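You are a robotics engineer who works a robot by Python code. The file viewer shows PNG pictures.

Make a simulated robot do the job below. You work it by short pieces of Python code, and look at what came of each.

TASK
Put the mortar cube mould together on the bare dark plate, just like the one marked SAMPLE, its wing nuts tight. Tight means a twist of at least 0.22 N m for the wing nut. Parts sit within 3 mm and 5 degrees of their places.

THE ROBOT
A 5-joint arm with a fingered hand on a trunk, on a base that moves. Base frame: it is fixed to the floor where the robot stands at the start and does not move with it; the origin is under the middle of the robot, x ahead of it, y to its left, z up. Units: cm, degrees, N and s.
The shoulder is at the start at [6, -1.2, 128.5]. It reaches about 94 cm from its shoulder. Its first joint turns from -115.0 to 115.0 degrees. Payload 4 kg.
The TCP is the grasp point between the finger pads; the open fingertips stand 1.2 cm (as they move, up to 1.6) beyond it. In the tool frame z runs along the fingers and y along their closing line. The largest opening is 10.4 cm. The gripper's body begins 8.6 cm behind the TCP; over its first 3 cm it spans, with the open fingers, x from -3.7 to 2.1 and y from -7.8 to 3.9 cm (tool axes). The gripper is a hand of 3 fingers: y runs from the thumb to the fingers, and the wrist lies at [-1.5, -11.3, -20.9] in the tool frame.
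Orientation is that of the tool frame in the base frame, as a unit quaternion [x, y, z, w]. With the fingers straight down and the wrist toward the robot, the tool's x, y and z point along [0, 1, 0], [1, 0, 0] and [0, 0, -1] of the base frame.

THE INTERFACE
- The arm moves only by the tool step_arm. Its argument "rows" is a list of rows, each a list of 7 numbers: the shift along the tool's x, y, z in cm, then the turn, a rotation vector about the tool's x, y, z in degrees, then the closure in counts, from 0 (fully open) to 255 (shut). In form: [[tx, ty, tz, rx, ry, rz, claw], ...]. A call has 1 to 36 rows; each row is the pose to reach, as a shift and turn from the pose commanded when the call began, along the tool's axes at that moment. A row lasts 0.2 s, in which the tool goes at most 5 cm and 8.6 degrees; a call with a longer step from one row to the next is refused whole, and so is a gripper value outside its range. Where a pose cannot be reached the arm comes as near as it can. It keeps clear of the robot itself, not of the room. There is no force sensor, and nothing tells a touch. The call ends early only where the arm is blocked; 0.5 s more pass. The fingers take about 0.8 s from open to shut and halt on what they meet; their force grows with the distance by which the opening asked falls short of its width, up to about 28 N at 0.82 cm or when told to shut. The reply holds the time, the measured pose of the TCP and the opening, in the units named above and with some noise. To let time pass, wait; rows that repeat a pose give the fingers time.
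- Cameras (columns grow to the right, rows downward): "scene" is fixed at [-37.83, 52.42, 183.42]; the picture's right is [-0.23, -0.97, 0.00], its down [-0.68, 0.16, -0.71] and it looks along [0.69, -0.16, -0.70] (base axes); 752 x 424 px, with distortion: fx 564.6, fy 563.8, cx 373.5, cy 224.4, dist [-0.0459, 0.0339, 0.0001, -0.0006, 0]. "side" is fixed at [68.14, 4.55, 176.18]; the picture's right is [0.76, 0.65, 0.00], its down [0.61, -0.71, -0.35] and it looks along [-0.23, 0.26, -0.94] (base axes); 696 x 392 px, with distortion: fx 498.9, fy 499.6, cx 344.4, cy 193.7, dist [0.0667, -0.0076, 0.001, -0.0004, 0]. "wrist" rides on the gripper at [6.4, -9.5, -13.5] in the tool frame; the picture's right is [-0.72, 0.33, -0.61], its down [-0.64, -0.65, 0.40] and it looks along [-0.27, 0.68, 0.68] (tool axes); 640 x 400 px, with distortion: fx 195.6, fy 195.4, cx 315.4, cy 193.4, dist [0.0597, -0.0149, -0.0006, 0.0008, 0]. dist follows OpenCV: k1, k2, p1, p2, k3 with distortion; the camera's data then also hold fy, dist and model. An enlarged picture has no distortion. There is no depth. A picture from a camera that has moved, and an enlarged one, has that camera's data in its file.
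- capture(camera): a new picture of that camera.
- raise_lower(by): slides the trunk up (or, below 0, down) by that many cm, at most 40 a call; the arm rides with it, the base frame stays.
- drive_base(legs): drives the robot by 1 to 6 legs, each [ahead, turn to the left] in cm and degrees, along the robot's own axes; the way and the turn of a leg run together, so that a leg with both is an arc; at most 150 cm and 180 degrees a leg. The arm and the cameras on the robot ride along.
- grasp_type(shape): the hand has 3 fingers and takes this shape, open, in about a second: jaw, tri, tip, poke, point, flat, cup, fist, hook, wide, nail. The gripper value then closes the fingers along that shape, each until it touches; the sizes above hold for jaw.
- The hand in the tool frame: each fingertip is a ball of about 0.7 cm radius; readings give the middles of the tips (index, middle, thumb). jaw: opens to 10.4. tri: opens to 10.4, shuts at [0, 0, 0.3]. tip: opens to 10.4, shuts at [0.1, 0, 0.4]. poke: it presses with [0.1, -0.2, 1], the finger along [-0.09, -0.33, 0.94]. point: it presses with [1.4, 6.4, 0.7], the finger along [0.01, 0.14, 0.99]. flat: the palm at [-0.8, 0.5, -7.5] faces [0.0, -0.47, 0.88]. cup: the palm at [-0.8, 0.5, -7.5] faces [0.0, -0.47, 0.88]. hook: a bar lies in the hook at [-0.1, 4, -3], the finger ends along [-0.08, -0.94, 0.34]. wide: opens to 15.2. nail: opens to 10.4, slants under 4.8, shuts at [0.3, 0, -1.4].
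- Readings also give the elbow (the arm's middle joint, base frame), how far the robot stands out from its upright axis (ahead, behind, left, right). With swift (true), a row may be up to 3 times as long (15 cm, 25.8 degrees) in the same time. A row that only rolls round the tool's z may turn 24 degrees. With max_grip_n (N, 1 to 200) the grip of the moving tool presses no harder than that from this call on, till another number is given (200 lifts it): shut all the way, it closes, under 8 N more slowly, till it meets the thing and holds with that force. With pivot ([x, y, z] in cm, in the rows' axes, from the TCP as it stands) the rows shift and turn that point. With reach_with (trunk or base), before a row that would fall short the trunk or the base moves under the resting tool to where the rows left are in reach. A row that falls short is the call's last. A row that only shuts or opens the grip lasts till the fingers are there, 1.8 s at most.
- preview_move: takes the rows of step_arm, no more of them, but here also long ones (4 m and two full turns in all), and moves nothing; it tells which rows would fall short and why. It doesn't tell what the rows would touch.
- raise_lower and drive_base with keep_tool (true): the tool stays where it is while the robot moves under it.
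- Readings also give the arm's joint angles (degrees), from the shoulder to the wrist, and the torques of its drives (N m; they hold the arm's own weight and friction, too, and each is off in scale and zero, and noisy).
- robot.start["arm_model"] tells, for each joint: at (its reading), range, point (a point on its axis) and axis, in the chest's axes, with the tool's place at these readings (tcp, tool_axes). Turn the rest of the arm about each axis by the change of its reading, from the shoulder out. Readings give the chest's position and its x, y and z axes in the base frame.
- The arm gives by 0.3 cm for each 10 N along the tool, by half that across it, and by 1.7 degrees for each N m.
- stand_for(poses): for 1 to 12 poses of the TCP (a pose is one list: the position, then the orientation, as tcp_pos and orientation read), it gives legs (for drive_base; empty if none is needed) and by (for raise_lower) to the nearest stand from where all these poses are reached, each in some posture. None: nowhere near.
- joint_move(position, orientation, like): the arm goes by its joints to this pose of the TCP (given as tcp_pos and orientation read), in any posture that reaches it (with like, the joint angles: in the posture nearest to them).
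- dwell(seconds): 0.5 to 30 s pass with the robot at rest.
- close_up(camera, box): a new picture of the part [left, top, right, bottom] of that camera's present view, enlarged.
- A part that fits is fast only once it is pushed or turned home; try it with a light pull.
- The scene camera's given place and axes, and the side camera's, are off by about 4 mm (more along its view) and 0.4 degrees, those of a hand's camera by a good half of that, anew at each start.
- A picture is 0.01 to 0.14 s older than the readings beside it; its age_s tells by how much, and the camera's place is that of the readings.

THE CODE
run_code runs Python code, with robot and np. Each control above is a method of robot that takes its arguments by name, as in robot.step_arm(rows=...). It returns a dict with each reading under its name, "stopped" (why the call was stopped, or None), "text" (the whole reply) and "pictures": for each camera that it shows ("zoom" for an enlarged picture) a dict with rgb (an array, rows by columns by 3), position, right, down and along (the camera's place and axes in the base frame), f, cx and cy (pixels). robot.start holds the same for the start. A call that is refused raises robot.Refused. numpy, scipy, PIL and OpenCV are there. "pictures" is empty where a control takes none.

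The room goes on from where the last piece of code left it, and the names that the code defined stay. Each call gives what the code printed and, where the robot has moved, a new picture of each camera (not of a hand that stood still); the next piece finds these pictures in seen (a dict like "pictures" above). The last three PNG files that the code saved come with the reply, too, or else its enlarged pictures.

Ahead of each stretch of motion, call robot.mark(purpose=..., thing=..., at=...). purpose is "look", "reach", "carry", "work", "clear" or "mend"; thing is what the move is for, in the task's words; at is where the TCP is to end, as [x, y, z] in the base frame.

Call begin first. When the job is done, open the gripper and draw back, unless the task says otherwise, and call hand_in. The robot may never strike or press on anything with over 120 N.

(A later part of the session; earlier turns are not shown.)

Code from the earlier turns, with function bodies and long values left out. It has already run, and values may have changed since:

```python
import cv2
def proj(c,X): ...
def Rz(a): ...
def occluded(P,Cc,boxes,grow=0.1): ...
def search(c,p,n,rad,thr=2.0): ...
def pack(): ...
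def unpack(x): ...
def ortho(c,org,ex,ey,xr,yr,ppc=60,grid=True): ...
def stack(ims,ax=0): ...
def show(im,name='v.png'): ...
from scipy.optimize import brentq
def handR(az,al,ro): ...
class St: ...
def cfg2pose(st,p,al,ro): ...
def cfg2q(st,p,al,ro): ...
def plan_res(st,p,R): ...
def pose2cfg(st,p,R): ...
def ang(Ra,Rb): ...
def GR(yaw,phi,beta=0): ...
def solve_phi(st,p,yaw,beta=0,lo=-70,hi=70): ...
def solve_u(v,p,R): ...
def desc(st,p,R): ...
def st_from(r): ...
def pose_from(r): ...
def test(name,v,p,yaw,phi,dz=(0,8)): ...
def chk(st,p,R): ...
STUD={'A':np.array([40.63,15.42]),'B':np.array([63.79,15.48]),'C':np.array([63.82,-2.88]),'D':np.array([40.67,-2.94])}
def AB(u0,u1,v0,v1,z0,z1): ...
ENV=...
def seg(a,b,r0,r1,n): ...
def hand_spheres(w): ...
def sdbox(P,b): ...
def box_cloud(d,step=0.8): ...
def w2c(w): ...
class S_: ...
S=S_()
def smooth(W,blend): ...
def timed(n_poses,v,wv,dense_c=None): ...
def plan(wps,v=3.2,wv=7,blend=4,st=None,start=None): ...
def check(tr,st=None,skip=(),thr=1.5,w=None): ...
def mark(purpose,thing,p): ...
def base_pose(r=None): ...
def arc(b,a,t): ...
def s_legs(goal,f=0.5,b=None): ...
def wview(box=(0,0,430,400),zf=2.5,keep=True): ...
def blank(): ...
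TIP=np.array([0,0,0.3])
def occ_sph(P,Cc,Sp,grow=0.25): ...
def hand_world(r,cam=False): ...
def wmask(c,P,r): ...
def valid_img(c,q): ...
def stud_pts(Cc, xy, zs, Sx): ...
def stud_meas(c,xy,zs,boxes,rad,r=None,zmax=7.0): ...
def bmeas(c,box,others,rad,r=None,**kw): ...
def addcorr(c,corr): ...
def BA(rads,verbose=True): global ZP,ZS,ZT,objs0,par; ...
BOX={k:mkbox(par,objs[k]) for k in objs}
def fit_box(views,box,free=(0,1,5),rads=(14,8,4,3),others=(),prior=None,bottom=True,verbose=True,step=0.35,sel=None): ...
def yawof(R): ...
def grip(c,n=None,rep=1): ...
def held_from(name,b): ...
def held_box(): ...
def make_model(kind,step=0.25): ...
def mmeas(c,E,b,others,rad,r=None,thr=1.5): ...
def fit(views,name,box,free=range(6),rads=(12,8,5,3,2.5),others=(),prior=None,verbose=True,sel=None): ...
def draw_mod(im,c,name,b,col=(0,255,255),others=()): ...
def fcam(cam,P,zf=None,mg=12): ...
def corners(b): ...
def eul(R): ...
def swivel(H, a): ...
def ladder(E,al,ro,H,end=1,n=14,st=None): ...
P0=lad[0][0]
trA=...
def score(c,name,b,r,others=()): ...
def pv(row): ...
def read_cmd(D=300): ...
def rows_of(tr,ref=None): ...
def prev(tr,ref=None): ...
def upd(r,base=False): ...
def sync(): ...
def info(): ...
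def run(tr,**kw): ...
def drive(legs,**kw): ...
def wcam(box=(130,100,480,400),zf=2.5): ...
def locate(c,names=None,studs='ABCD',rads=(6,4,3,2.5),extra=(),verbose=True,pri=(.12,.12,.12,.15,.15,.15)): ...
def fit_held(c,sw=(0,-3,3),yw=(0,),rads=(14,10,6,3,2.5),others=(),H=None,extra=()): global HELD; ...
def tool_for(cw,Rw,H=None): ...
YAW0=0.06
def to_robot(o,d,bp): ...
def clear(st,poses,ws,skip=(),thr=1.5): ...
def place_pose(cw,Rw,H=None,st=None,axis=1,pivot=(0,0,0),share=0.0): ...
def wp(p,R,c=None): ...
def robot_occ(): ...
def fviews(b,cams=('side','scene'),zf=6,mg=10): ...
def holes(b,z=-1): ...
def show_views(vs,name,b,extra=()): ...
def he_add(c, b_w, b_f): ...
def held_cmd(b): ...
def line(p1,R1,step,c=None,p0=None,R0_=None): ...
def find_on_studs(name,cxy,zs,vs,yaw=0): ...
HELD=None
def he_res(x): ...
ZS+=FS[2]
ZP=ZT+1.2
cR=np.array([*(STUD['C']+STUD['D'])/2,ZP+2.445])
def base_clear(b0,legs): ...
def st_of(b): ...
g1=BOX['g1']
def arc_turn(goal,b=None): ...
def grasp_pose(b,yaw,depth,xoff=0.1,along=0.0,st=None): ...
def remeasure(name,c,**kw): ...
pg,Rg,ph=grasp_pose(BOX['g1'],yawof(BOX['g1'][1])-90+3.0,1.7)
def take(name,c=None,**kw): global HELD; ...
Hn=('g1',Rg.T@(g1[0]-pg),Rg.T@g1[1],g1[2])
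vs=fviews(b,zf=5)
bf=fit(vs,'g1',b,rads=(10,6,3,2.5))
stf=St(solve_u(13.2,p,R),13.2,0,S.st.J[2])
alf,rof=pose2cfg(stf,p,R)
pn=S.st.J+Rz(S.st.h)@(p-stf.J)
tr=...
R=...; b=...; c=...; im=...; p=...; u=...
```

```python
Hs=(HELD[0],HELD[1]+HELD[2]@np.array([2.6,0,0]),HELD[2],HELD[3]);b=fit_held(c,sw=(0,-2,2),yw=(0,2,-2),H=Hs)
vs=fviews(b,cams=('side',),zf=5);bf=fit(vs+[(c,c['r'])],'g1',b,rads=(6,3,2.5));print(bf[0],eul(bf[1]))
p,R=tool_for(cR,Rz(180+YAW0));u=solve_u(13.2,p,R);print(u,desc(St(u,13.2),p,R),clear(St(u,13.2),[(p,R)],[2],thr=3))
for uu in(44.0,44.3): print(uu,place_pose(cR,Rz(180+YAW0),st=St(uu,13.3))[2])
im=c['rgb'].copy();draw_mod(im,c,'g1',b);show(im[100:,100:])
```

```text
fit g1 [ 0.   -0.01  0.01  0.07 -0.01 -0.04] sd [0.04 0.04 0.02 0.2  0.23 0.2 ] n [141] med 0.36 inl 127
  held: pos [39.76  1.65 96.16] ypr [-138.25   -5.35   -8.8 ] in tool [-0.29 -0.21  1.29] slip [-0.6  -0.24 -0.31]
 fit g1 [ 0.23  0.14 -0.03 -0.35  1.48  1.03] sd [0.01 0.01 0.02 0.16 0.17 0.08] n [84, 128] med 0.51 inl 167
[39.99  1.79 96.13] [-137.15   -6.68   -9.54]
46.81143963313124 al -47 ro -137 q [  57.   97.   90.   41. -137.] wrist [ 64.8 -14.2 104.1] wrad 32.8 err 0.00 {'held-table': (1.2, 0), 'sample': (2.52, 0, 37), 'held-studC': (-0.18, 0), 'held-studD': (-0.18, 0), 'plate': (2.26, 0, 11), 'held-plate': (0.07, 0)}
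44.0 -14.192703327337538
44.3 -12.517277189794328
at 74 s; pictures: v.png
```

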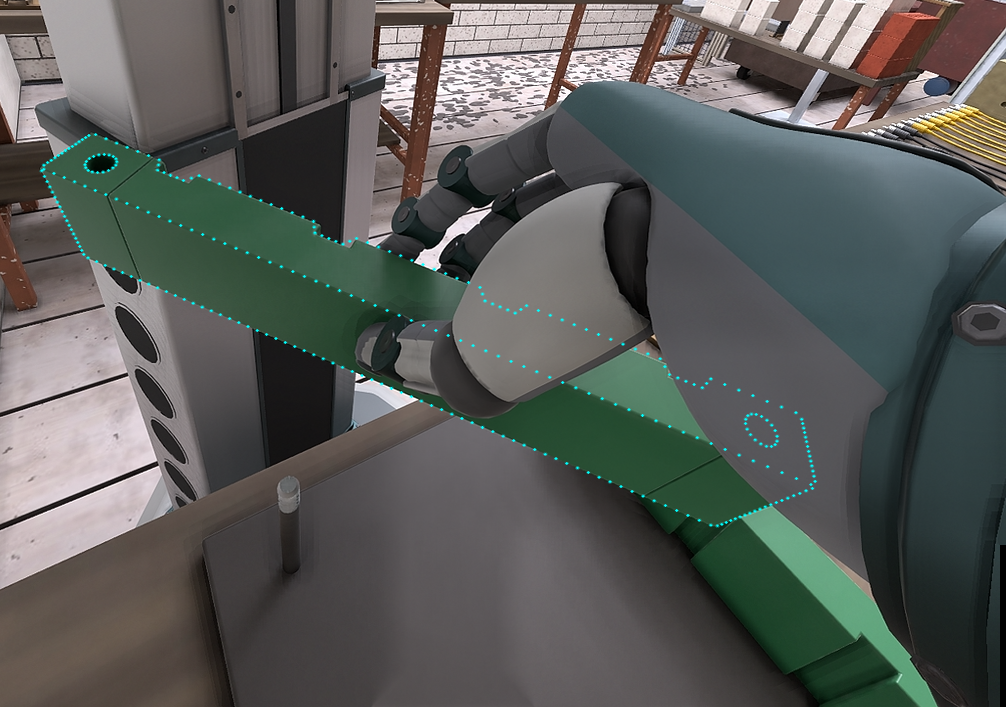

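```python
Rf=GR(90,-47.5);pp=np.array([52.5,-2.7,86.5]);stf=St(solve_u(13.2,pp,Rf),13.2);alf,rof=pose2cfg(stf,pp,Rf);print(alf,rof)
PC=np.array([0.1,0,0.33])
H0=HELD
for E in[(64,10,ZP),(64.5,9.5,ZP)]:
    lad,atot=ladder(E,alf,rof,H0,end=-1,n=8);print('E',E,atot)
    for p,R,h in lad[::3]+lad[-1:]:
        HELD=h;print(p,eul(R@h[2]),cfg2q(S.st,p,alf,rof).round(),clear(S.st,[(p,R)],[2.0],thr=3,skip=('table',)))
HELD=H0
P0=lad[0][0]
trA=plan([(P0+[-3,0,9],alf,rof,None),(P0+[0,0,5],alf,rof,None),(P0+[0,0,0.6],alf,rof,None)],v=2.4,wv=5,blend=3);check(trA,thr=3,w=2);blank()
```

```text
-57.34708535969871 -118.88226702303945
E (64, 10, np.float64(83.27799081326194)) -17.607140334592806
[55.4   3.35 90.62] [-140.76  -17.61    1.59] [  31.  115.   27.   95. -119.] {'held-plate': (0.04, 0), 'held-g2': (2.63, 0)}
[54.64  2.94 89.09] [-141.57  -10.06    1.52] [  32.  121.   18.   98. -119.] {'held-studD': (2.69, 0), 'held-plate': (0.04, 0)}
Traceback (most recent call last):
  File "code55", line 8, in <module>
    HELD=h;print(p,eul(R@h[2]),cfg2q(S.st,p,alf,rof).round(),clear(S.st,[(p,R)],[2.0],thr=3,skip=('table',)))
                               ^^^^^^^^^^^^^^^^^^^^^^^^^^^
AttributeError: 'NoneType' object has no attribute 'round'
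at 74 s; pictures: none, as the robot has not moved
```

```python
HELD=H0
legs=s_legs([37.0,13.0,0]);print(legs,base_clear(base_pose(),legs))
b_=base_pose();P=[];M0=Rz(S.st.h);rel=M0.T@(S.p-S.st.J);relR=M0.T@S.R
for a,t in legs:
    for s in np.linspace(0,1,8):
        st_=st_of(arc(b_,a*s,t*s));P.append((st_.J+Rz(st_.h)@rel,Rz(st_.h)@relR))
    b_=arc(b_,a,t)
cl=clear(S.st,P,[2]*len(P),thr=3);print(cl)
if all(v[0]>0.9 for v in cl.values()):
    drive(legs);info();c=wcam((130,100,520,400));b=fit_held(c,sw=(0,-2,2),yw=(0,))
blank()
```

```text
[[10.566452004821462, -10.104070257522856], [10.566452004821462, -15.095929742477146]] (array([37., 13.,  0.]), np.float64(2.6500000000000057), np.float64(1.2256974082403196))
{'held-studC': (2.54, 15)}
base [36.86 13.2   0.2 ]
 sync: meas-cmd [ 0.09 -0.02 -0.18] [-0.11  0.04 -0.05] planres -0.08
t 76.6 St(42.83,13.08,h=0.14,z=147.3) p [55.55 -2.61 97.46] meas-cmd [ 0.09 -0.02 -0.18] [-0.11  0.04 -0.05] w 1.14 q [  40.9   84.5   93.5   59.8 -137.9] tq [ -0.21 -13.74   0.51   2.21   0.45] tips [ 0.46  1.39  0.39 -1.09  1.09  0.35  0.35 -1.69  0.29]
 fit g1 [ 0.05  0.01 -0.01  0.27  0.42  0.19] sd [0.1  0.04 0.03 0.31 0.5  0.39] n [36] med 0.23 inl 37
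  held: pos [54.77 -2.58 96.17] ypr [-165.93   -0.26   -8.4 ] in tool [0.08 0.04 1.69] slip [-0.35 -5.55  1.68]
at 77 s; pictures: scene, wrist, side
```

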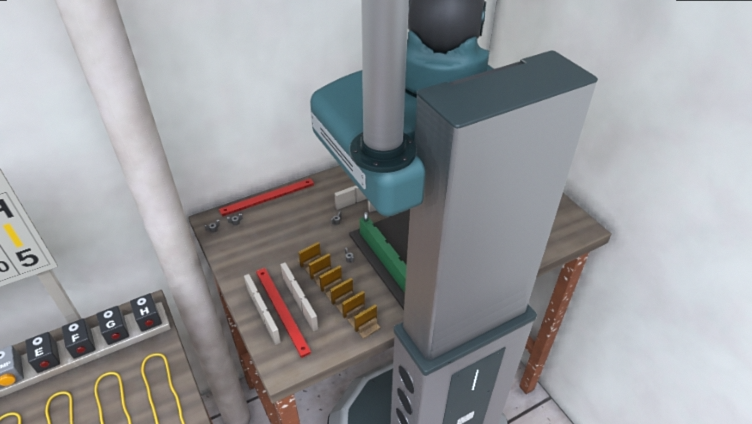

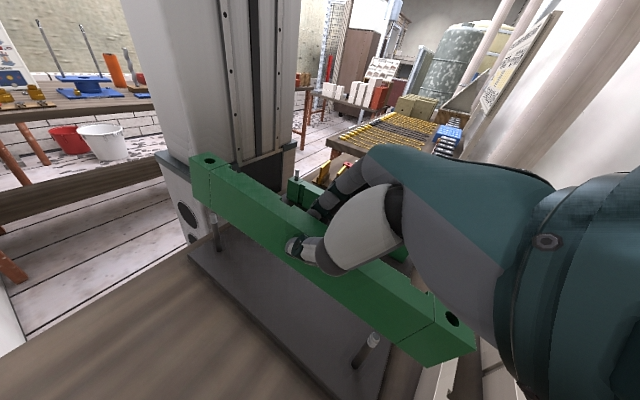

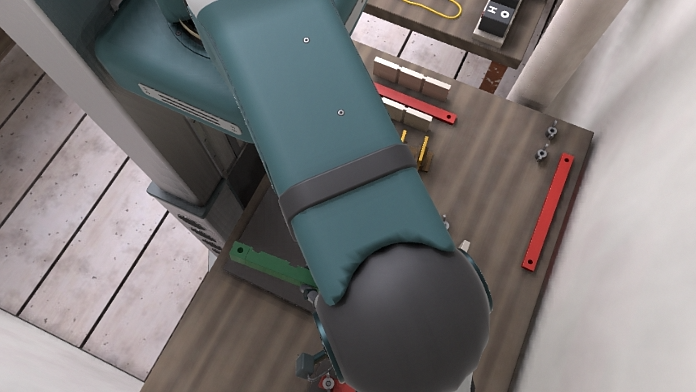

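```python
b=fit_held(c,sw=(0,5,10,15),yw=(8,12,16,20),H=H0)
p,R=tool_for(cR,Rz(180+YAW0));u=solve_u(13.1,p,R);print(u,desc(St(u,13.1),p,R),'pitch here',place_pose(cR,Rz(180+YAW0))[2])
print('pinch in wall frame',HELD[2].T@(PC-HELD[1]),[ (HELD[2].T@(np.array(t)-HELD[1])).round(2) for t in S.r['fingertips']])
im=c['rgb'].copy();draw_mod(im,c,'g1',b);show(im[100:,100:])
```

```text
fit g1 [ 0.01  0.   -0.   -0.05  0.04  0.04] sd [0.03 0.01 0.02 0.14 0.16 0.13] n [187] med 0.38 inl 181
  held: pos [55.59 -2.68 96.02] ypr [-174.75   -9.31    1.86] in tool [-0.59 -0.31  1.32] slip [ 2.32  2.94 14.74]
44.198731774139105 al -53 ro -148 q [  52.   99.   84.   51. -148.] wrist [ 65.9 -14.5 103.1] wrad 35.1 err 0.00 pitch here -9.656181200565287
pinch in wall frame [ 0.21 -0.05  1.23] [array([ 0.85, -1.29,  1.58]), array([-0.57, -1.42,  0.9 ]), array([0.05, 1.65, 1.06])]
at 77 s; pictures: v.png
```

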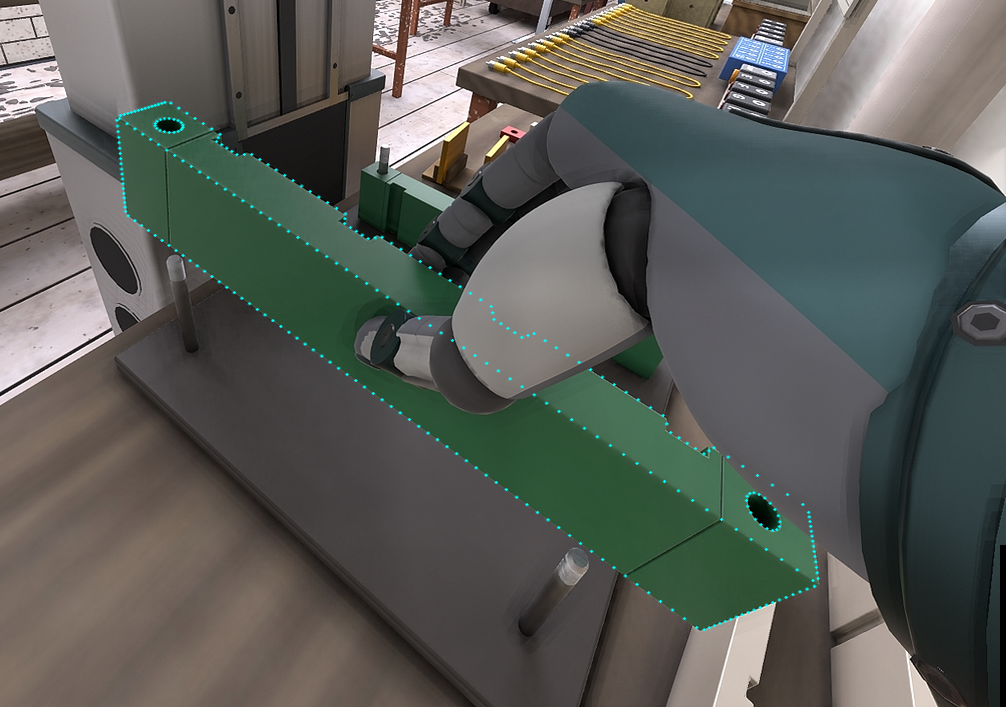

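```python
def stud_meas(c,xy,zs,boxes,rad,r=None,zmax=7.0):
    Sx=np.array([(0,s,z) for s in(-1,1) for z in np.arange(0.3,zmax,0.2)]+[(1,a,0) for a in np.arange(0,6.28,0.3)])
    P=stud_pts(c['C'],xy,zs,Sx);keep=~occluded(P,c['C'],boxes,0.03)&((P-c['C'])@c['R'][2]>1)
    if r is not None and keep.any(): keep&=~wmask(c,P,r)
    Sx=Sx[keep];P=P[keep]
    if len(P)==0: return Sx,np.zeros((0,2)),np.zeros((0,2))
    p=proj(c,P);tg=proj(c,stud_pts(c['C'],xy,zs,Sx+np.where(Sx[:,:1]==0,[0,0,.05],[0,.05,0])))-p;tg/=np.linalg.norm(tg,axis=1)[:,None]
    n=np.stack([-tg[:,1],tg[:,0]],1);m,ok,_=search(c,p,n,rad,1.2);ok&=valid_img(c,m);return Sx[ok],m[ok],n[ok]
def draw_studs(im,c,ks='ABCD',boxes=()):
    Sx=np.array([(0,s,z) for s in(-1,1) for z in np.arange(0.2,7.3,0.3)]+[(1,a,0) for a in np.arange(0,6.28,0.5)])
    for k in ks:
        P=stud_pts(c['C'],STUD[k],ZS,Sx);P=P[((P-c['C'])@c['R'][2]>1)&~occluded(P,c['C'],boxes,0)]
        for q in proj(c,P).clip(-9999,9999): cv2.circle(im,tuple(np.round(q*16).astype(int)),12,(255,255,0),-1,cv2.LINE_AA,4)
def redo_held(cc):
    b=fit([(cc,cc['r'])],HELD[0],(cc['tp']+cc['tR']@HELD[1],cc['tR']@HELD[2]),rads=(3,2.5),verbose=False);return b
def show_w(cc,b,names=(),studs='ABCD',crop=None):
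    im=cc['rgb'].copy()
    if b is not None: draw_mod(im,cc,HELD[0],b)
    hb=[b] if b is not None else[]
    for k in names: draw_mod(im,cc,k,BOX[k],(255,0,255),others=hb+[BOX[j] for j in BOX if j!=k])
    draw_studs(im,cc,studs,hb+list(BOX.values()))
    if crop: im=im[crop[1]:crop[3],crop[0]:crop[2]]
    show(im)
cc=locate(c,names=['g2'],rads=(8,6,4,3,2.5));b=redo_held(cc);HC=held_cmd(b)
p,R,a=place_pose([*STUD['C'],ZS+0.7]+np.array([-11.58,0,2.445]),Rz(180+YAW0),HC,pivot=(-11.58,0,-2.445));print(a,p-S.p,desc(S.st,p,R))
tr=plan([wp(p+[0,0,0.5],R),wp(p,R)],v=1.0,wv=2.5,blend=0.5)
if check(tr,w=2):
    run(tr);info();c=wcam((150,120,520,400),3);b=fit_held(c,sw=(0,),yw=(0,-5,-10,-15));cc=locate(c,names=['g2'],rads=(8,6,4,3,2.5));b=redo_held(cc);print(b[0],eul(b[1]))
    for h,k in zip(holes(b),'CD'): print(k,h[:2]-STUD[k],h[2]-ZS)
    show_w(cc,b,['g2'])
```

```text
locate [-0.1  -0.06  0.04  0.17  0.05  0.02] {'g2': (79, 0.2), 'A': (37, 0.4), 'C': (50, 0.1), 'D': (61, 0.4)} tcp-cmd [ 0.18  0.02 -0.01] [-0.13  0.01 -0.  ]
Traceback (most recent call last):
  File "code58", line 26, in <module>
    p,R,a=place_pose([*STUD['C'],ZS+0.7]+np.array([-11.58,0,2.445]),Rz(180+YAW0),HC,pivot=(-11.58,0,-2.445));print(a,p-S.p,desc(S.st,p,R))
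          ~~~~~~~~~~^^^^^^^^^^^^^^^^^^^^^^^^^^^^^^^^^^^^^^^^^^^^^^^^^^^^^^^^^^^^^^^^^^^^^^^^^^^^^^^^^^^^^^^^
  File "code40", line 8, in place_pose
    i=min(k,key=lambda i:abs(xs[i]+1));a=brentq(g,xs[i],xs[i+1]);return(*f(a),a)
ValueError: min() iterable argument is empty
at 77 s; pictures: none, as the robot has not moved
```

```python
for uu in(43.4,43.7,44.0,44.3,44.6):
    try: print(uu,place_pose(cR,Rz(180+YAW0),HC,st=St(uu,13.1),pivot=(-11.58,0,-2.445))[2])
    except Exception as e: print(uu,'none')
print(S.st,base_pose(),base_clear(base_pose(),[[1.3,0]]))
show_w(cc,b,['g2'])
```

```text
43.4 -6.885853920247564
43.7 -3.2234234618387023
44.0 -0.2951725927991717
44.3 2.22237969539917
44.6 4.468544815696009
St(42.83,13.08,h=0.14,z=147.3) [36.86 13.2   0.2 ] (array([38.16, 13.2 ,  0.2 ]), np.float64(1.4450992570134957), np.float64(1.464985743715829))
at 77 s; pictures: v.png
```

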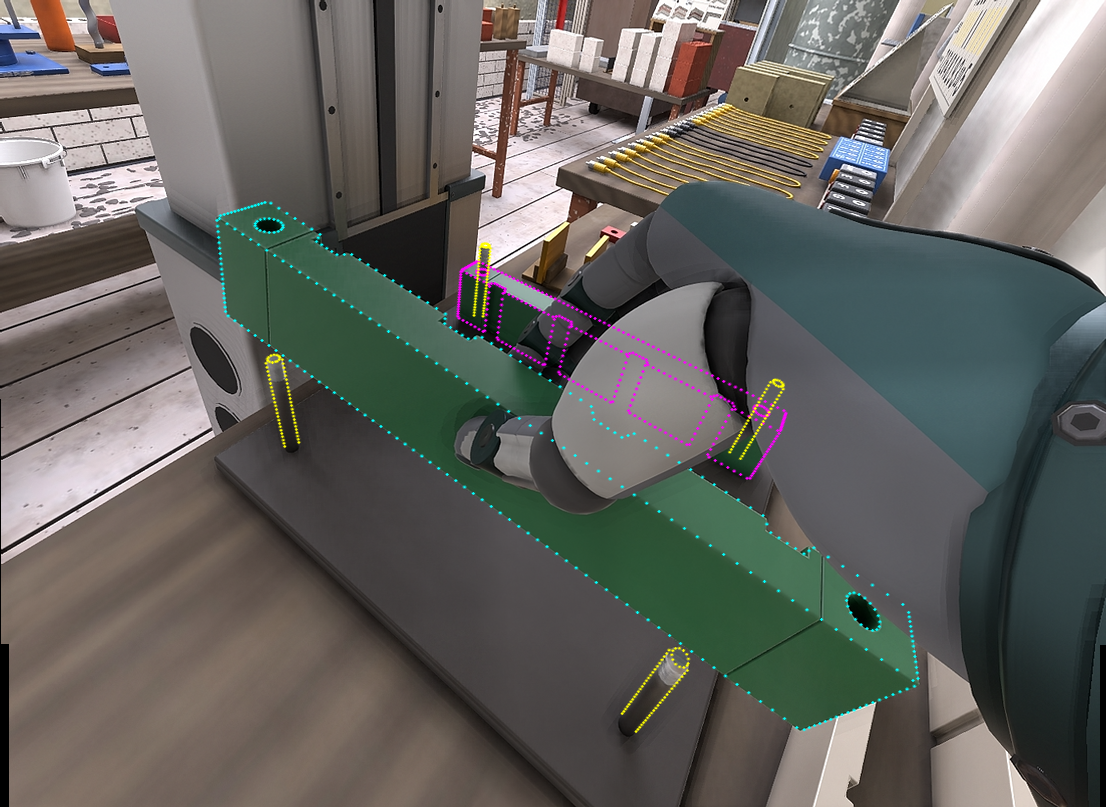

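```python
drive([[1.05,0.0]]);info()
c=wcam((150,120,520,400),3);b=fit_held(c,sw=(0,),yw=(0,-5,-10,-15));cc=locate(c,names=['g2'],rads=(8,6,4,3,2.5));b=redo_held(cc);HC=held_cmd(b)
def over_studs(ks,h,HC,yaw):
    cw=np.array([*(STUD[ks[0]]+STUD[ks[1]])/2,ZS+h+HC[3][2]/2]);p,R,a=place_pose(cw,Rz(yaw),HC,pivot=(0,0,-HC[3][2]/2))
    return p+[0,0,11.58*abs(np.sin(np.radians(a)))],R,a
p,R,a=over_studs('CD',0.7,HC,180+YAW0);print(a,p-S.p,desc(S.st,p,R))
tr=plan([wp(p+[0,0,0.6],R),wp(p,R)],v=1.0,wv=2.5,blend=0.5)
if check(tr,w=2) and abs(a)<6:
    run(tr);info();c=wcam((150,120,520,400),3);b=fit_held(c,sw=(0,),yw=(0,-5,-10,-15));cc=locate(c,names=['g2'],rads=(8,6,4,3,2.5));b=redo_held(cc);print(b[0],eul(b[1]))
    for h,k in zip(holes(b),'CD'): print(k,h[:2]-STUD[k],h[2]-ZS)
show_w(cc,b,['g2'])
```

```text
base [37.69 12.86  0.  ]
 sync: meas-cmd [ 0.23 -0.03 -0.09] [-0.08  0.04 -0.11] planres -0.00
t 77.7 St(43.75,13.03,h=0.21,z=147.2) p [56.53 -2.57 97.53] meas-cmd [ 0.23 -0.03 -0.09] [-0.08  0.04 -0.11] w 1.18 q [  40.9   84.5   93.5   59.7 -137.9] tq [ -0.29 -13.62   0.4    2.2    0.42] tips [ 0.19  1.25  0.42 -1.14  1.32  0.39 -0.18 -1.77  0.28]
 fit g1 [ 0.    0.   -0.    0.    0.01  0.  ] sd [0.02 0.01 0.01 0.12 0.12 0.09] n [164] med 0.35 inl 160
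  held: pos [56.69 -2.51 95.92] ypr [-165.56   -7.72   -4.12] in tool [-0.77 -0.2   1.36] slip [  0.18  -0.7  -10.27]
 locate [-0.07 -0.08  0.05  0.18  0.06  0.03] {'g2': (96, 0.2), 'A': (43, 0.4), 'C': (53, 0.3), 'D': (28, 0.5)} tcp-cmd [ 0.24  0.02 -0.06] [-0.17 -0.02  0.04]
-28.400232161461926 [-2.29 -0.07  3.04] al -68 ro -117 q [  45.   88.   88.   72. -117.] wrist [ 72.4 -15.2 109.5] wrad 40.2 err 0.00
13 rows q [  41.   84.   88.   60. -137.] [  45.   88.   94.   72. -117.] OK {'held-studC': (0.18, 12)}
at 78 s; pictures: scene, wrist, side, v.png
```

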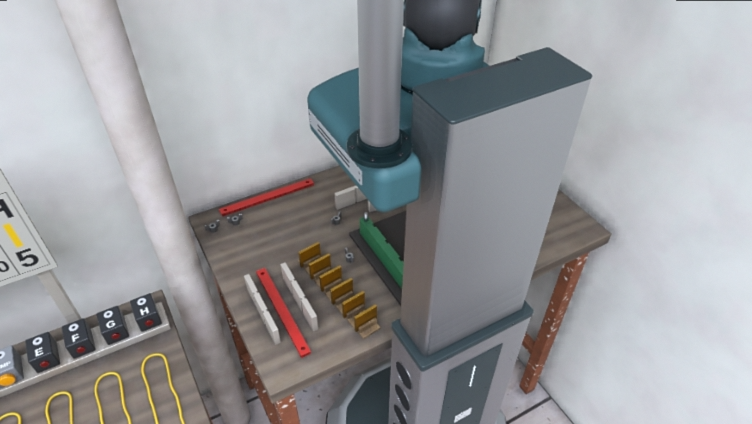

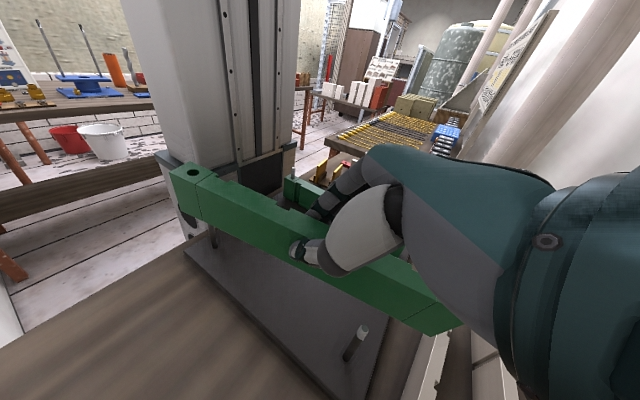

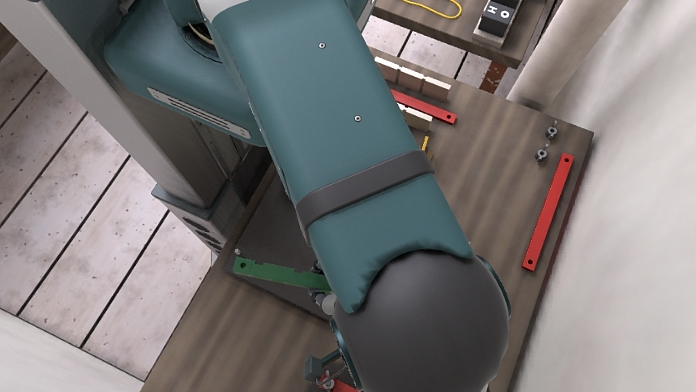

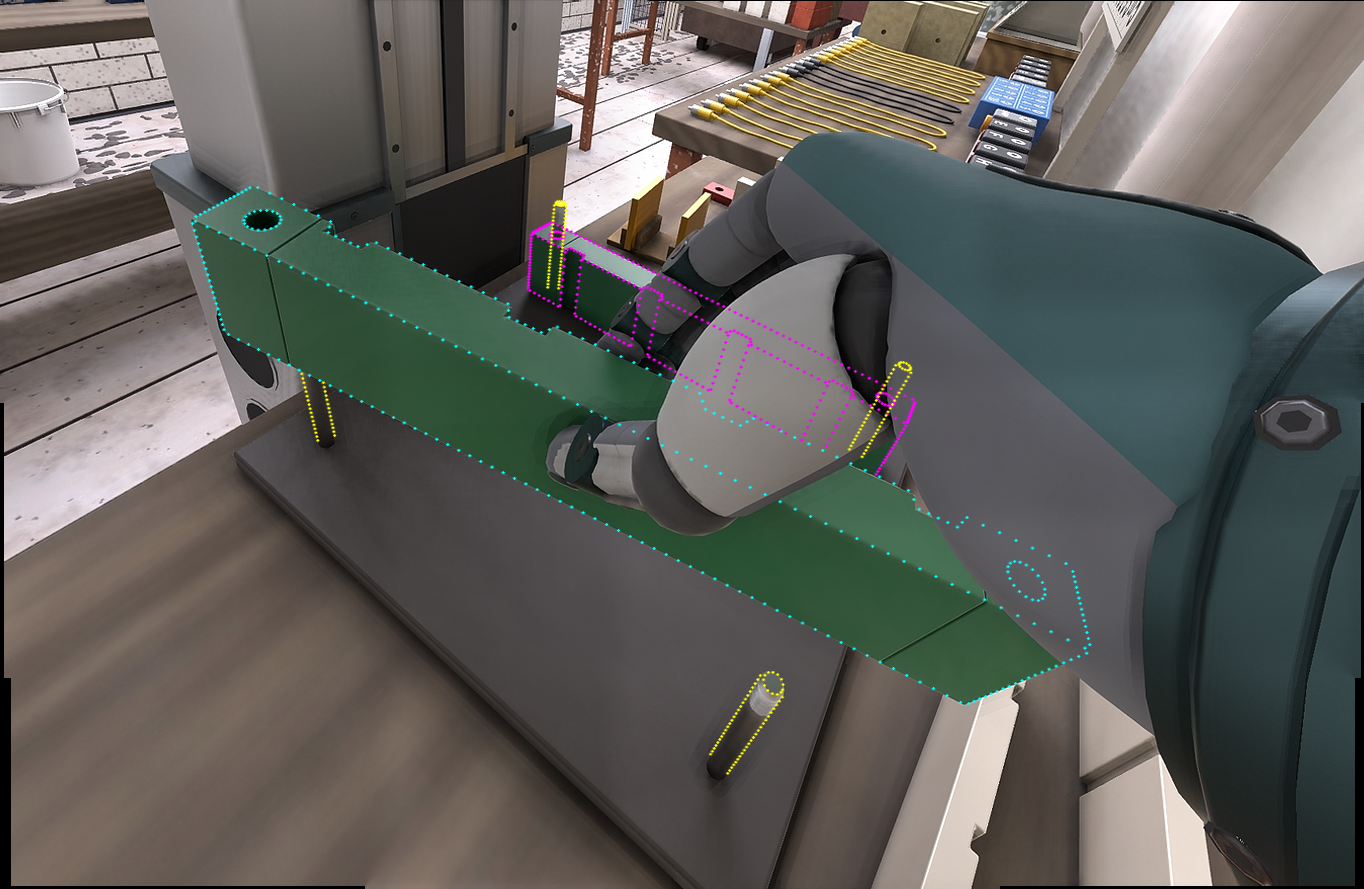

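```python
M=Rz(3.0);Hm=(HELD[0],PC+M@(HELD[1]-PC),M@HELD[2],HELD[3])
def level_pose(cw,H,y0,st=None):
    st=st or S.st;y=brentq(lambda y:plan_res(st,*tool_for(cw,Rz(y),H)),y0-50,y0+50);return(*tool_for(cw,Rz(y),H),y)
for cw in[(51,3.5),(52,3),(53,3.5),(54,4),(52,5)]:
    cw=np.array([*cw,ZP+2.445]);p,R,y=level_pose(cw,Hm,195)
    b_=(cw,Rz(y),HELD[3]);pg,Rg,ph=grasp_pose(b_,y+90,1.9)
    H=('g1',Rg.T@(cw-pg),Rg.T@b_[1],b_[2]);pp,Rp=tool_for(cR,Rz(180+YAW0),H)
    print(cw,'yaw %.1f'%y,desc(S.st,p,R),'\n   regrip phi %.1f'%ph,desc(S.st,pg,Rg),'\n   place u %.1f'%solve_u(13.03,pp,Rp),[round(sdbox(cw+box_cloud(b_[2],.5)@b_[1].T,x).min(),1) for x in(ENV['studC'],ENV['studD'],BOX['g2'])])
```

```text
[51.    3.5  85.72] yaw 199.1 al -51 ro -144 q [  37.   98.   96.   38. -144.] wrist [ 66.6  -4.1 103.6] wrad 28.6 err 0.00 
   regrip phi -6.3 al 37 ro 10 q [ 63. 117. 122. -97.  10.] wrist [ 43.8  13.  107.2] wrad 0.0 err 0.00 
   place u 48.2 [np.float64(8.6), np.float64(1.0), np.float64(5.7)]
[52.    3.   85.72] yaw 200.1 al -51 ro -144 q [  36.   97.   94.   39. -144.] wrist [ 67.7  -4.4 103.6] wrad 29.6 err 0.00 
   regrip phi -7.5 al 38 ro 12 q [ 60. 116. 122. -96.  12.] wrist [ 44.2  12.2 107.1] wrad 0.9 err 0.00 
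   place u 47.6 [np.float64(7.9), np.float64(0.0), np.float64(6.0)]
[53.    3.5  85.72] yaw 204.4 al -51 ro -144 q [  32.   97.   94.   40. -144.] wrist [ 69.2  -2.6 103.6] wrad 29.9 err 0.00 
   regrip phi -7.8 al 38 ro 13 q [ 56. 115. 122. -95.  13.] wrist [ 44.4  12.1 107.1] wrad 1.2 err 0.00 
   place u 47.5 [np.float64(8.7), np.float64(0.1), np.float64(4.6)]
[54.    4.   85.72] yaw 208.5 al -51 ro -144 q [  28.   97.   93.   41. -144.] wrist [ 70.6  -1.  103.6] wrad 30.3 err 0.00 
   regrip phi -8.2 al 38 ro 13 q [ 51. 115. 122. -95.  13.] wrist [ 44.7  11.9 107.1] wrad 1.5 err 0.00 
   place u 47.3 [np.float64(9.1), np.float64(1.2), np.float64(3.4)]
[52.    5.   85.72] yaw 208.3 al -51 ro -144 q [  28.   98.   96.   37. -144.] wrist [ 68.6  -0.  103.6] wrad 28.1 err 0.00 
   regrip phi -5.7 al 37 ro 9 q [ 54. 117. 123. -97.   9.] wrist [ 43.5  13.3 107.2] wrad -0.4 err 0.00 
   place u 48.5 [np.float64(10.9), np.float64(0.2), np.float64(2.4)]
at 78 s; pictures: none, as the robot has not moved
```

```python
def twist(H,a): M=Rz(a);return (H[0],PC+M@(H[1]-PC),M@H[2],H[3])
H0=HELD;print(eul(H0[2]))
Rf=GR(90,-44);pp=np.array([52.5,-2.7,86.5]);stf=St(solve_u(13.2,pp,Rf),13.2);alf,rof=pose2cfg(stf,pp,Rf)
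lad,atot=ladder((65.0,9.3,ZP),alf,rof,twist(H0,3),end=-1,n=6);print(atot)
for p,R,h in lad[::5]:
    for t in(-9,0,9):
        HELD=twist(h,t);print(p,eul(R@HELD[2]),cfg2q(S.st,p,alf,rof).round(),clear(S.st,[(p,R)],[2.0],thr=3,skip=('table',)))
HELD=H0;P0=lad[0][0]
trA=plan([(P0+[0,-1,7.5],alf,rof,None),(P0+[0,0,5],alf,rof,None),(P0+[0,0,0.3],alf,rof,None)],v=1.8,wv=4,blend=2)
for t in(-6,3,12): HELD=twist(H0,t);check(trA,thr=3,w=2,skip=('table',))
HELD=H0
```

```text
[   3.56  -27.99 -175.73]
-15.852665056962016
[54.17  5.52 90.63] [-149.13  -15.98    2.5 ] [  19.   95.   94.   45. -122.] {'held-studB': (2.26, 0), 'held-studD': (1.49, 0), 'held-plate': (-0.06, 0), 'held-g2': (1.51, 0)}
[54.17  5.52 90.63] [-157.39  -15.77    9.  ] [  19.   95.   94.   45. -122.] {'held-studD': (1.48, 0), 'held-plate': (-0.09, 0)}
[54.17  5.52 90.63] [-165.54  -14.67   15.37] [  19.   95.   94.   45. -122.] {'held-studD': (2.42, 0), 'held-plate': (0.11, 0)}
[52.49  5.84 87.19] [-155.56   -0.28    1.11] [  20.  102.   89.   44. -122.] {'held-studD': (1.7, 0), 'plate': (2.24, 0, 11), 'held-plate': (-0.05, 0), 'g2': (2.79, 0, 16), 'held-g2': (2.33, 0)}
[52.49  5.84 87.19] [-162.06    0.      7.36] [  20.  102.   89.   44. -122.] {'held-studD': (2.61, 0), 'plate': (2.24, 0, 11), 'held-plate': (-0.07, 0), 'g2': (2.79, 0, 16)}
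[52.49  5.84 87.19] [-168.48    0.98   13.53] [  20.  102.   89.   44. -122.] {'plate': (2.24, 0, 11), 'held-plate': (-0.32, 0), 'g2': (2.79, 0, 16)}
11 rows q [  19.   83.   95.   44. -137.] [  40.   95.  106.   59. -122.] OK {'held-studC': (2.73, 0), 'held-studB': (2.24, 8), 'held-g2': (1.5, 10), 'held-studD': (1.48, 10), 'held-plate': (0.24, 10)}
11 rows q [  19.   83.   95.   44. -137.] [  40.   95.  106.   59. -122.] OK {'held-studC': (1.79, 0), 'held-studD': (1.48, 10), 'held-plate': (0.21, 10)}
11 rows q [  19.   83.   95.   44. -137.] [  40.   95.  106.   59. -122.] OK {'held-studC': (1.56, 0), 'held-studD': (2.41, 10), 'held-plate': (0.41, 10)}
at 78 s; pictures: none, as the robot has not moved
```

```python
Hm=twist(H0,2);Hf=swivel(Hm,-14)
p,R,y=level_pose(np.array([53.0,5.8,ZP+2.445]),Hf,200);alf,rof=pose2cfg(S.st,p,R);print(y,alf,rof)
E=np.array([53.0,5.8,ZP])+Rz(y)@[-12.97,0,0]
lad,atot=ladder(E,alf,rof,Hm,end=-1,n=7);print(E,atot)
for p,R,h in lad[::6]:
    for t in(-8,0,8):
        HELD=twist(h,t);print(p,eul(R@HELD[2]),clear(S.st,[(p,R)],[2.0],thr=3,skip=('table',)))
HELD=H0;P0=lad[0][0]
trA=plan([(P0+[0,-1,7.5],alf,rof,None),(P0+[0,0,5],alf,rof,None),(P0+[0,0,0.3],alf,rof,None)],v=1.8,wv=4,blend=2)
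okk=True
for t in(-6,12): HELD=twist(H0,t);okk&=check(trA,thr=3,w=2,skip=('table',))
HELD=H0
mark('mend','green side wall',lad[-1][0])
run(trA+[(p,R,255) for p,R,h in lad]);HELD=lad[-1][2];info()
c=wcam((150,120,520,400),3);b=fit_held(c,sw=(0,4),yw=(0,-5,-10,5,10));print(corners(b)[::2,2]-ZP)
show_w(c,b,['g2'])
```

```text
207.17404773998416 -58.53946743091795 -129.52724152995222
[64.54 11.72 83.28] -13.998568674209498
[54.46  5.82 90.3 ] [-141.89  -13.13   -4.43] {'held-studB': (0.69, 0), 'held-studD': (1.87, 0), 'held-plate': (0.15, 0), 'held-g2': (-0.02, 0)}
[54.46  5.82 90.3 ] [-149.11  -13.86    1.01] {'held-studB': (1.96, 0), 'held-studD': (1.9, 0), 'held-plate': (0.05, 0), 'held-g2': (1.18, 0)}
[54.46  5.82 90.3 ] [-156.39  -13.92    6.52] {'held-studD': (1.89, 0), 'held-plate': (-0.03, 0), 'held-g2': (2.53, 0)}
[52.95  5.89 87.24] [-147.12    0.53   -5.32] {'held-studB': (1.29, 0), 'held-studD': (1.21, 0), 'plate': (2.53, 0, 11), 'held-plate': (-0.14, 0), 'held-g2': (0.36, 0)}
[52.95  5.89 87.24] [-153.05    0.     -0.  ] {'held-studB': (2.56, 0), 'held-studD': (1.43, 0), 'plate': (2.53, 0, 11), 'held-plate': (0.07, 0), 'held-g2': (1.81, 0)}
[52.95  5.89 87.24] [-159.      0.02    5.35] {'held-studD': (2.16, 0), 'plate': (2.53, 0, 11), 'held-plate': (-0.01, 0), 'held-g2': (2.94, 0)}
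11 rows q [  18.   84.   91.   49. -137.] [  40.   97.  103.   59. -130.] OK {'held-studC': (2.79, 0), 'held-studB': (0.69, 8), 'held-g2': (-0.02, 10), 'held-studD': (1.87, 10), 'held-plate': (0.45, 10)}
11 rows q [  18.   84.   91.   49. -137.] [  40.   97.  103.   59. -130.] OK {'held-studC': (1.57, 0), 'held-studD': (2.0, 10), 'held-plate': (0.27, 10), 'held-g2': (2.9, 10)}
t 81.6 St(43.69,13.09,h=0.19,z=147.0) p [52.95  5.89 87.24] meas-cmd [ 0.14 -0.04  0.14] [-0.13 -0.17  0.24] w 1.19 q [  19.7  101.7   87.1   49.5 -129.4] tq [ -0.65 -10.93   1.74   1.43   0.43] tips [ 0.92  1.24  0.43 -1.14  1.32  0.39 -0.15 -1.84  0.32]
 fit g1 [-0.    0.   -0.01 -0.05  0.02  0.03] sd [0.07 0.03 0.07 0.27 0.23 0.2 ] n [142] med 0.13 inl 144
  held: pos [52.9   5.9  85.69] ypr [-144.67    0.36   -1.81] in tool [-0.87 -0.15  1.45] slip [ 3.86  0.64 -7.49]
[ 0.08  0.01 -0.08 -0.15]
at 82 s; pictures: scene, wrist, side, v.png
```

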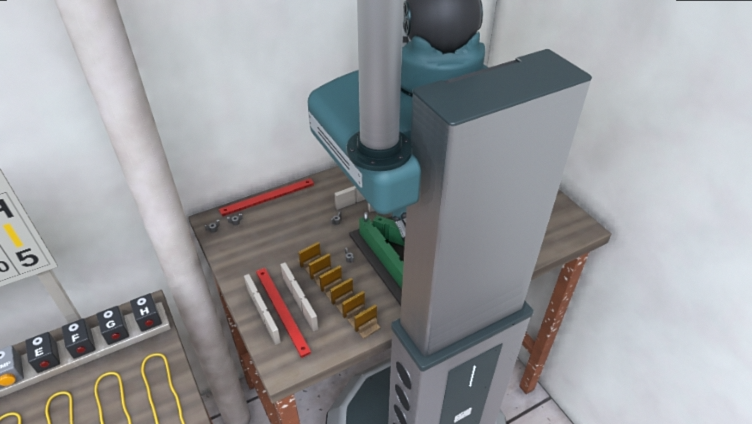

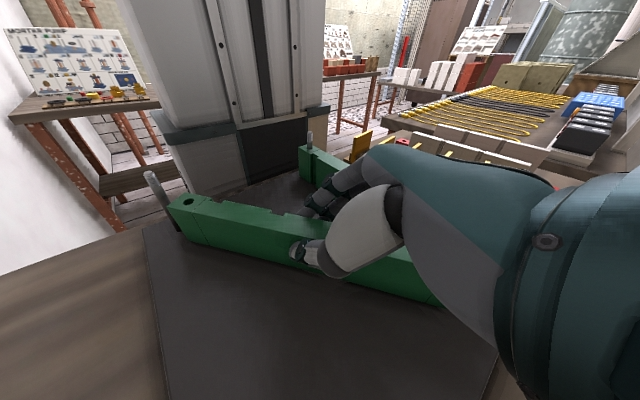

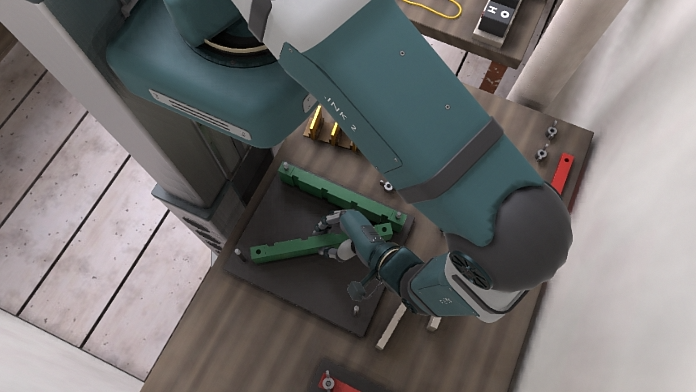

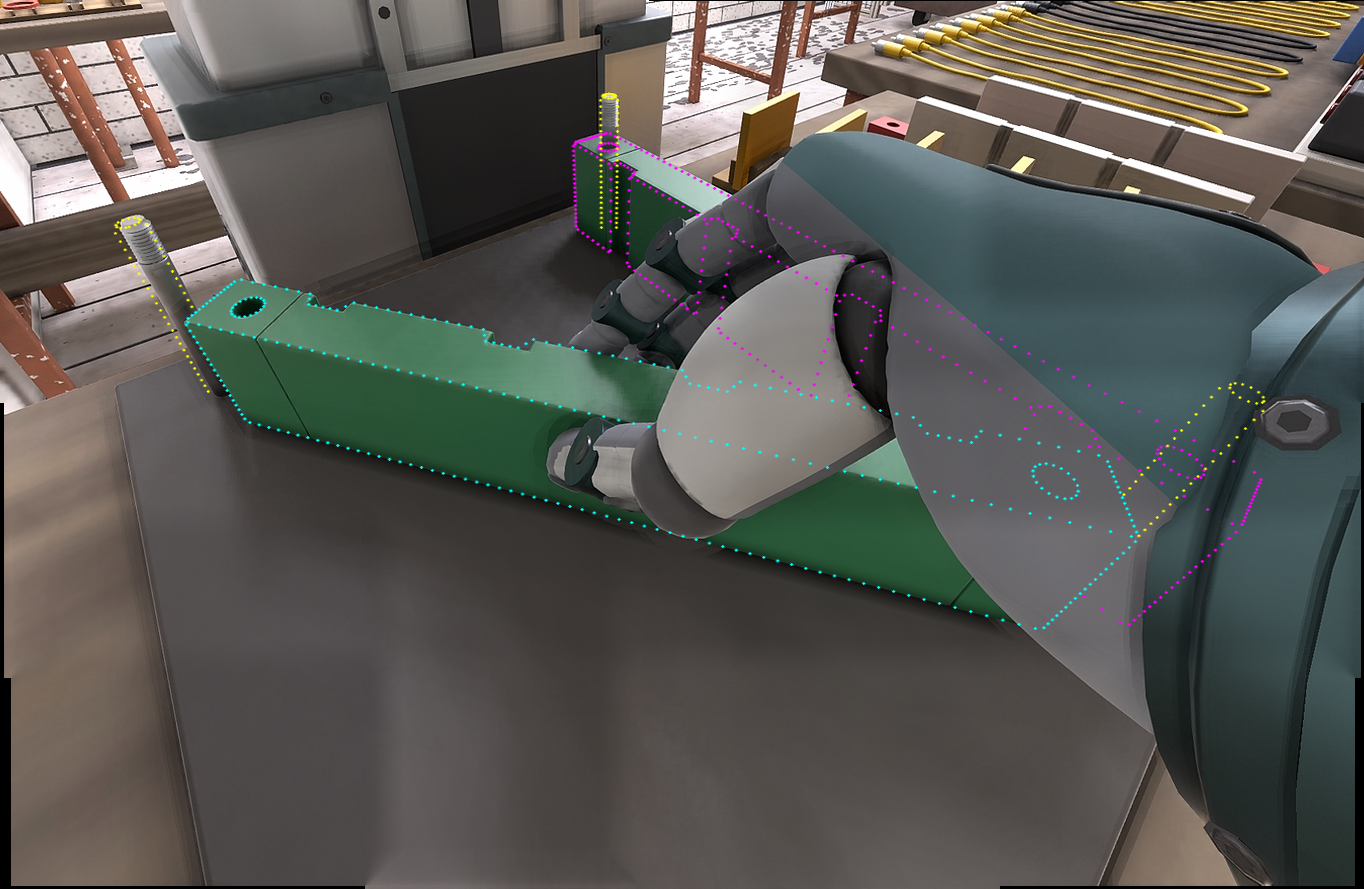

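```python
grip(w2c(4.2));HELD=None;BOX['g1']=(np.array([*b[0][:2],ZP+2.445]),Rz(yawof(b[1])),b[2])
c=wcam((150,120,520,400),3);cc=locate(c,names=['g2'],rads=(8,6,4,3,2.5));BOX['g1']=remeasure('g1',cc);g1=BOX['g1'];yw=yawof(g1[1])
for phi in(-16,-18,-20,-22):
    Rg=GR(yw+90+1.5,phi);pg=np.array([*g1[0][:2],ZP+3.1])-Rg@TIP+0.1*Rg[:,0];H=('g1',Rg.T@(g1[0]-pg),Rg.T@g1[1],g1[2])
    p,R=tool_for(cR,Rz(180+YAW0),H);u=solve_u(13.05,p,R);up=solve_u(13.05,pg,Rg)
    print(phi,'place',round(u,1),desc(St(u,13.05),p+[0,0,8.5],R),'\n    pick',round(up,1),desc(St(up,13.05),pg+[0,0,8.5],Rg))
blank()
```

```text
locate [-0.02  0.21 -0.17  0.1  -0.05 -0.1 ] {'g2': (87, 0.3), 'A': (31, 0.2), 'D': (57, 0.4)} tcp-cmd [ 0.22 -0.05 -0.07] [-0.07 -0.02 -0.17]
 fit g1 [ 0.15 -0.11 -0.25] sd [0.01 0.01 0.04] n [113] med 0.16 inl 110
  g1 moved [ 0.15 -0.11  0.  ] yaw -0.25
-16 place 43.2 al 40 ro 25 q [ 68. 101. 136. -97.  25.] wrist [ 45.1   8.4 114.9] wrad 5.0 err 0.00 
    pick 36.8 al 40 ro 25 q [ 33. 102. 136. -98.  25.] wrist [ 40.5  10.6 114.9] wrad 4.4 err 0.00
-18 place 42.3 al 41 ro 28 q [ 66. 101. 136. -97.  28.] wrist [ 44.4   8.4 114.6] wrad 5.1 err 0.00 
    pick 35.2 al 41 ro 28 q [ 31. 100. 135. -96.  28.] wrist [ 39.9  10.2 114.6] wrad 5.5 err 0.00
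-20 place 41.4 al 41 ro 31 q [ 64. 101. 135. -98.  31.] wrist [ 43.7   8.4 114.3] wrad 5.2 err 0.00 
    pick 33.5 al 41 ro 31 q [ 29.  99. 135. -95.  31.] wrist [ 39.4   9.8 114.3] wrad 6.7 err 0.00
-22 place 40.5 al 42 ro 34 q [ 62. 101. 134. -98.  34.] wrist [ 43.    8.4 114. ] wrad 5.3 err 0.00 
    pick 31.7 al 42 ro 34 q [ 27.  97. 133. -93.  34.] wrist [ 38.9   9.4 114. ] wrad 8.1 err 0.00
at 83 s; pictures: scene, wrist, side
```

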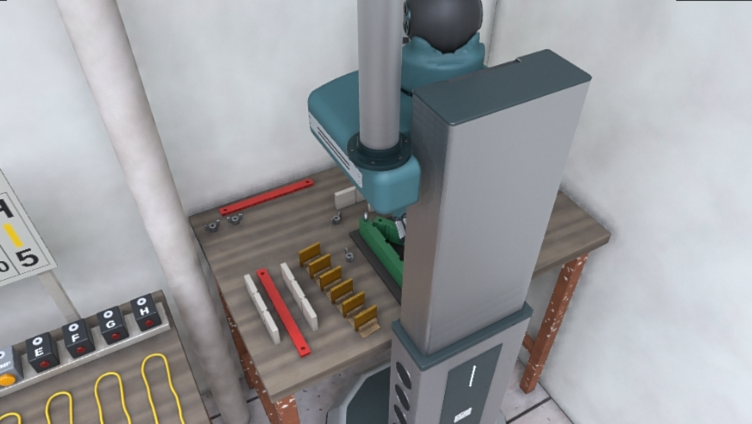

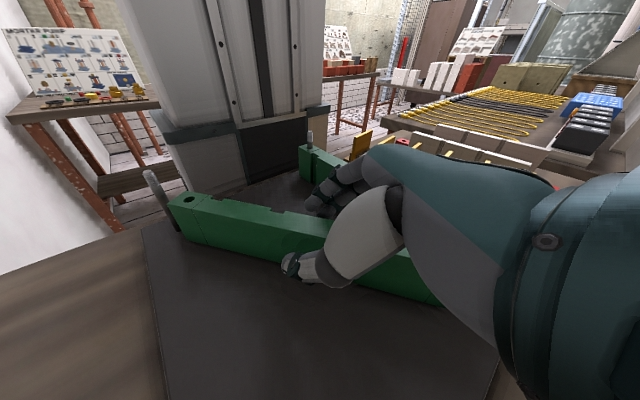

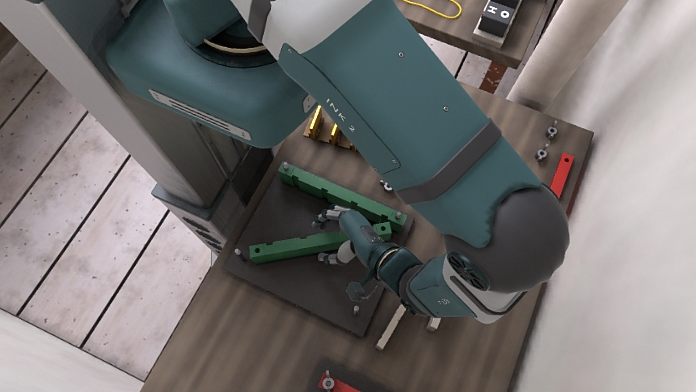

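```python
du=36.0-S.st.J[0];stn=St(36.0,S.st.J[1],S.st.h,S.st.J[2])
pg,Rg,ph=grasp_pose(g1,yw+91.5,1.8,st=stn);al,ro=pose2cfg(stn,pg,Rg);print(ph,al,ro)
pn=pg+[-du,0,7.5]
tr=plan([wp(S.p+[0,0,7],S.R),((57,5,98),-15,-60,None),(pn,al,ro,None)],v=3.2,wv=7.5,blend=3)
if check(tr,thr=2):
    mark('reach','green side wall',pg);run(tr);drive([[float(du),0.0]])
    pg,Rg,ph=grasp_pose(g1,yw+91.5,1.8);print(ph)
    tr=plan([wp(pg+[0,0,4.0],Rg)],v=2);check(tr);run(tr);info()
    c=wcam((130,100,480,400));b=remeasure('g1',c);show_w(c,None,['g1','g2'])
```

```text
-16.895110164694692 40.167444923729406 26.772169227969158
30 rows q [  18.   71.   88.  -97. -129.] [ 33. 102. 140.  49.  27.] OK {'g1': (0.76, 0, 22)}
base [30.11 13.26  0.1 ]
 sync: meas-cmd [-0.2   0.01  0.12] [ 0.07 -0.07  0.03] planres -0.08
-16.886959215993265
4 rows q [ 32. 102. 128. -96.  27.] [ 33. 106. 134. -94.  27.] OK {}
t 91.9 St(36.08,13.11,h=0.19,z=146.9) p [53.05  5.79 90.68] meas-cmd [-0.16  0.14 -0.  ] [ 0.09 -0.1  -0.04] w 4.4 q [ 32.5 106.3 128.3 -94.8  26.9] tq [-0.08 -8.17  5.41 -0.77  0.05] tips [ 0.68  2.77  0.3  -1.1   2.87  0.28 -0.03 -3.06  0.31]
 fit g1 [0.02 0.13 0.17] sd [0.01 0.01 0.03] n [221] med 0.22 inl 217
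  g1 moved [0.02 0.13 0.  ] yaw 0.17
at 92 s; pictures: scene, wrist, side, v.png
```

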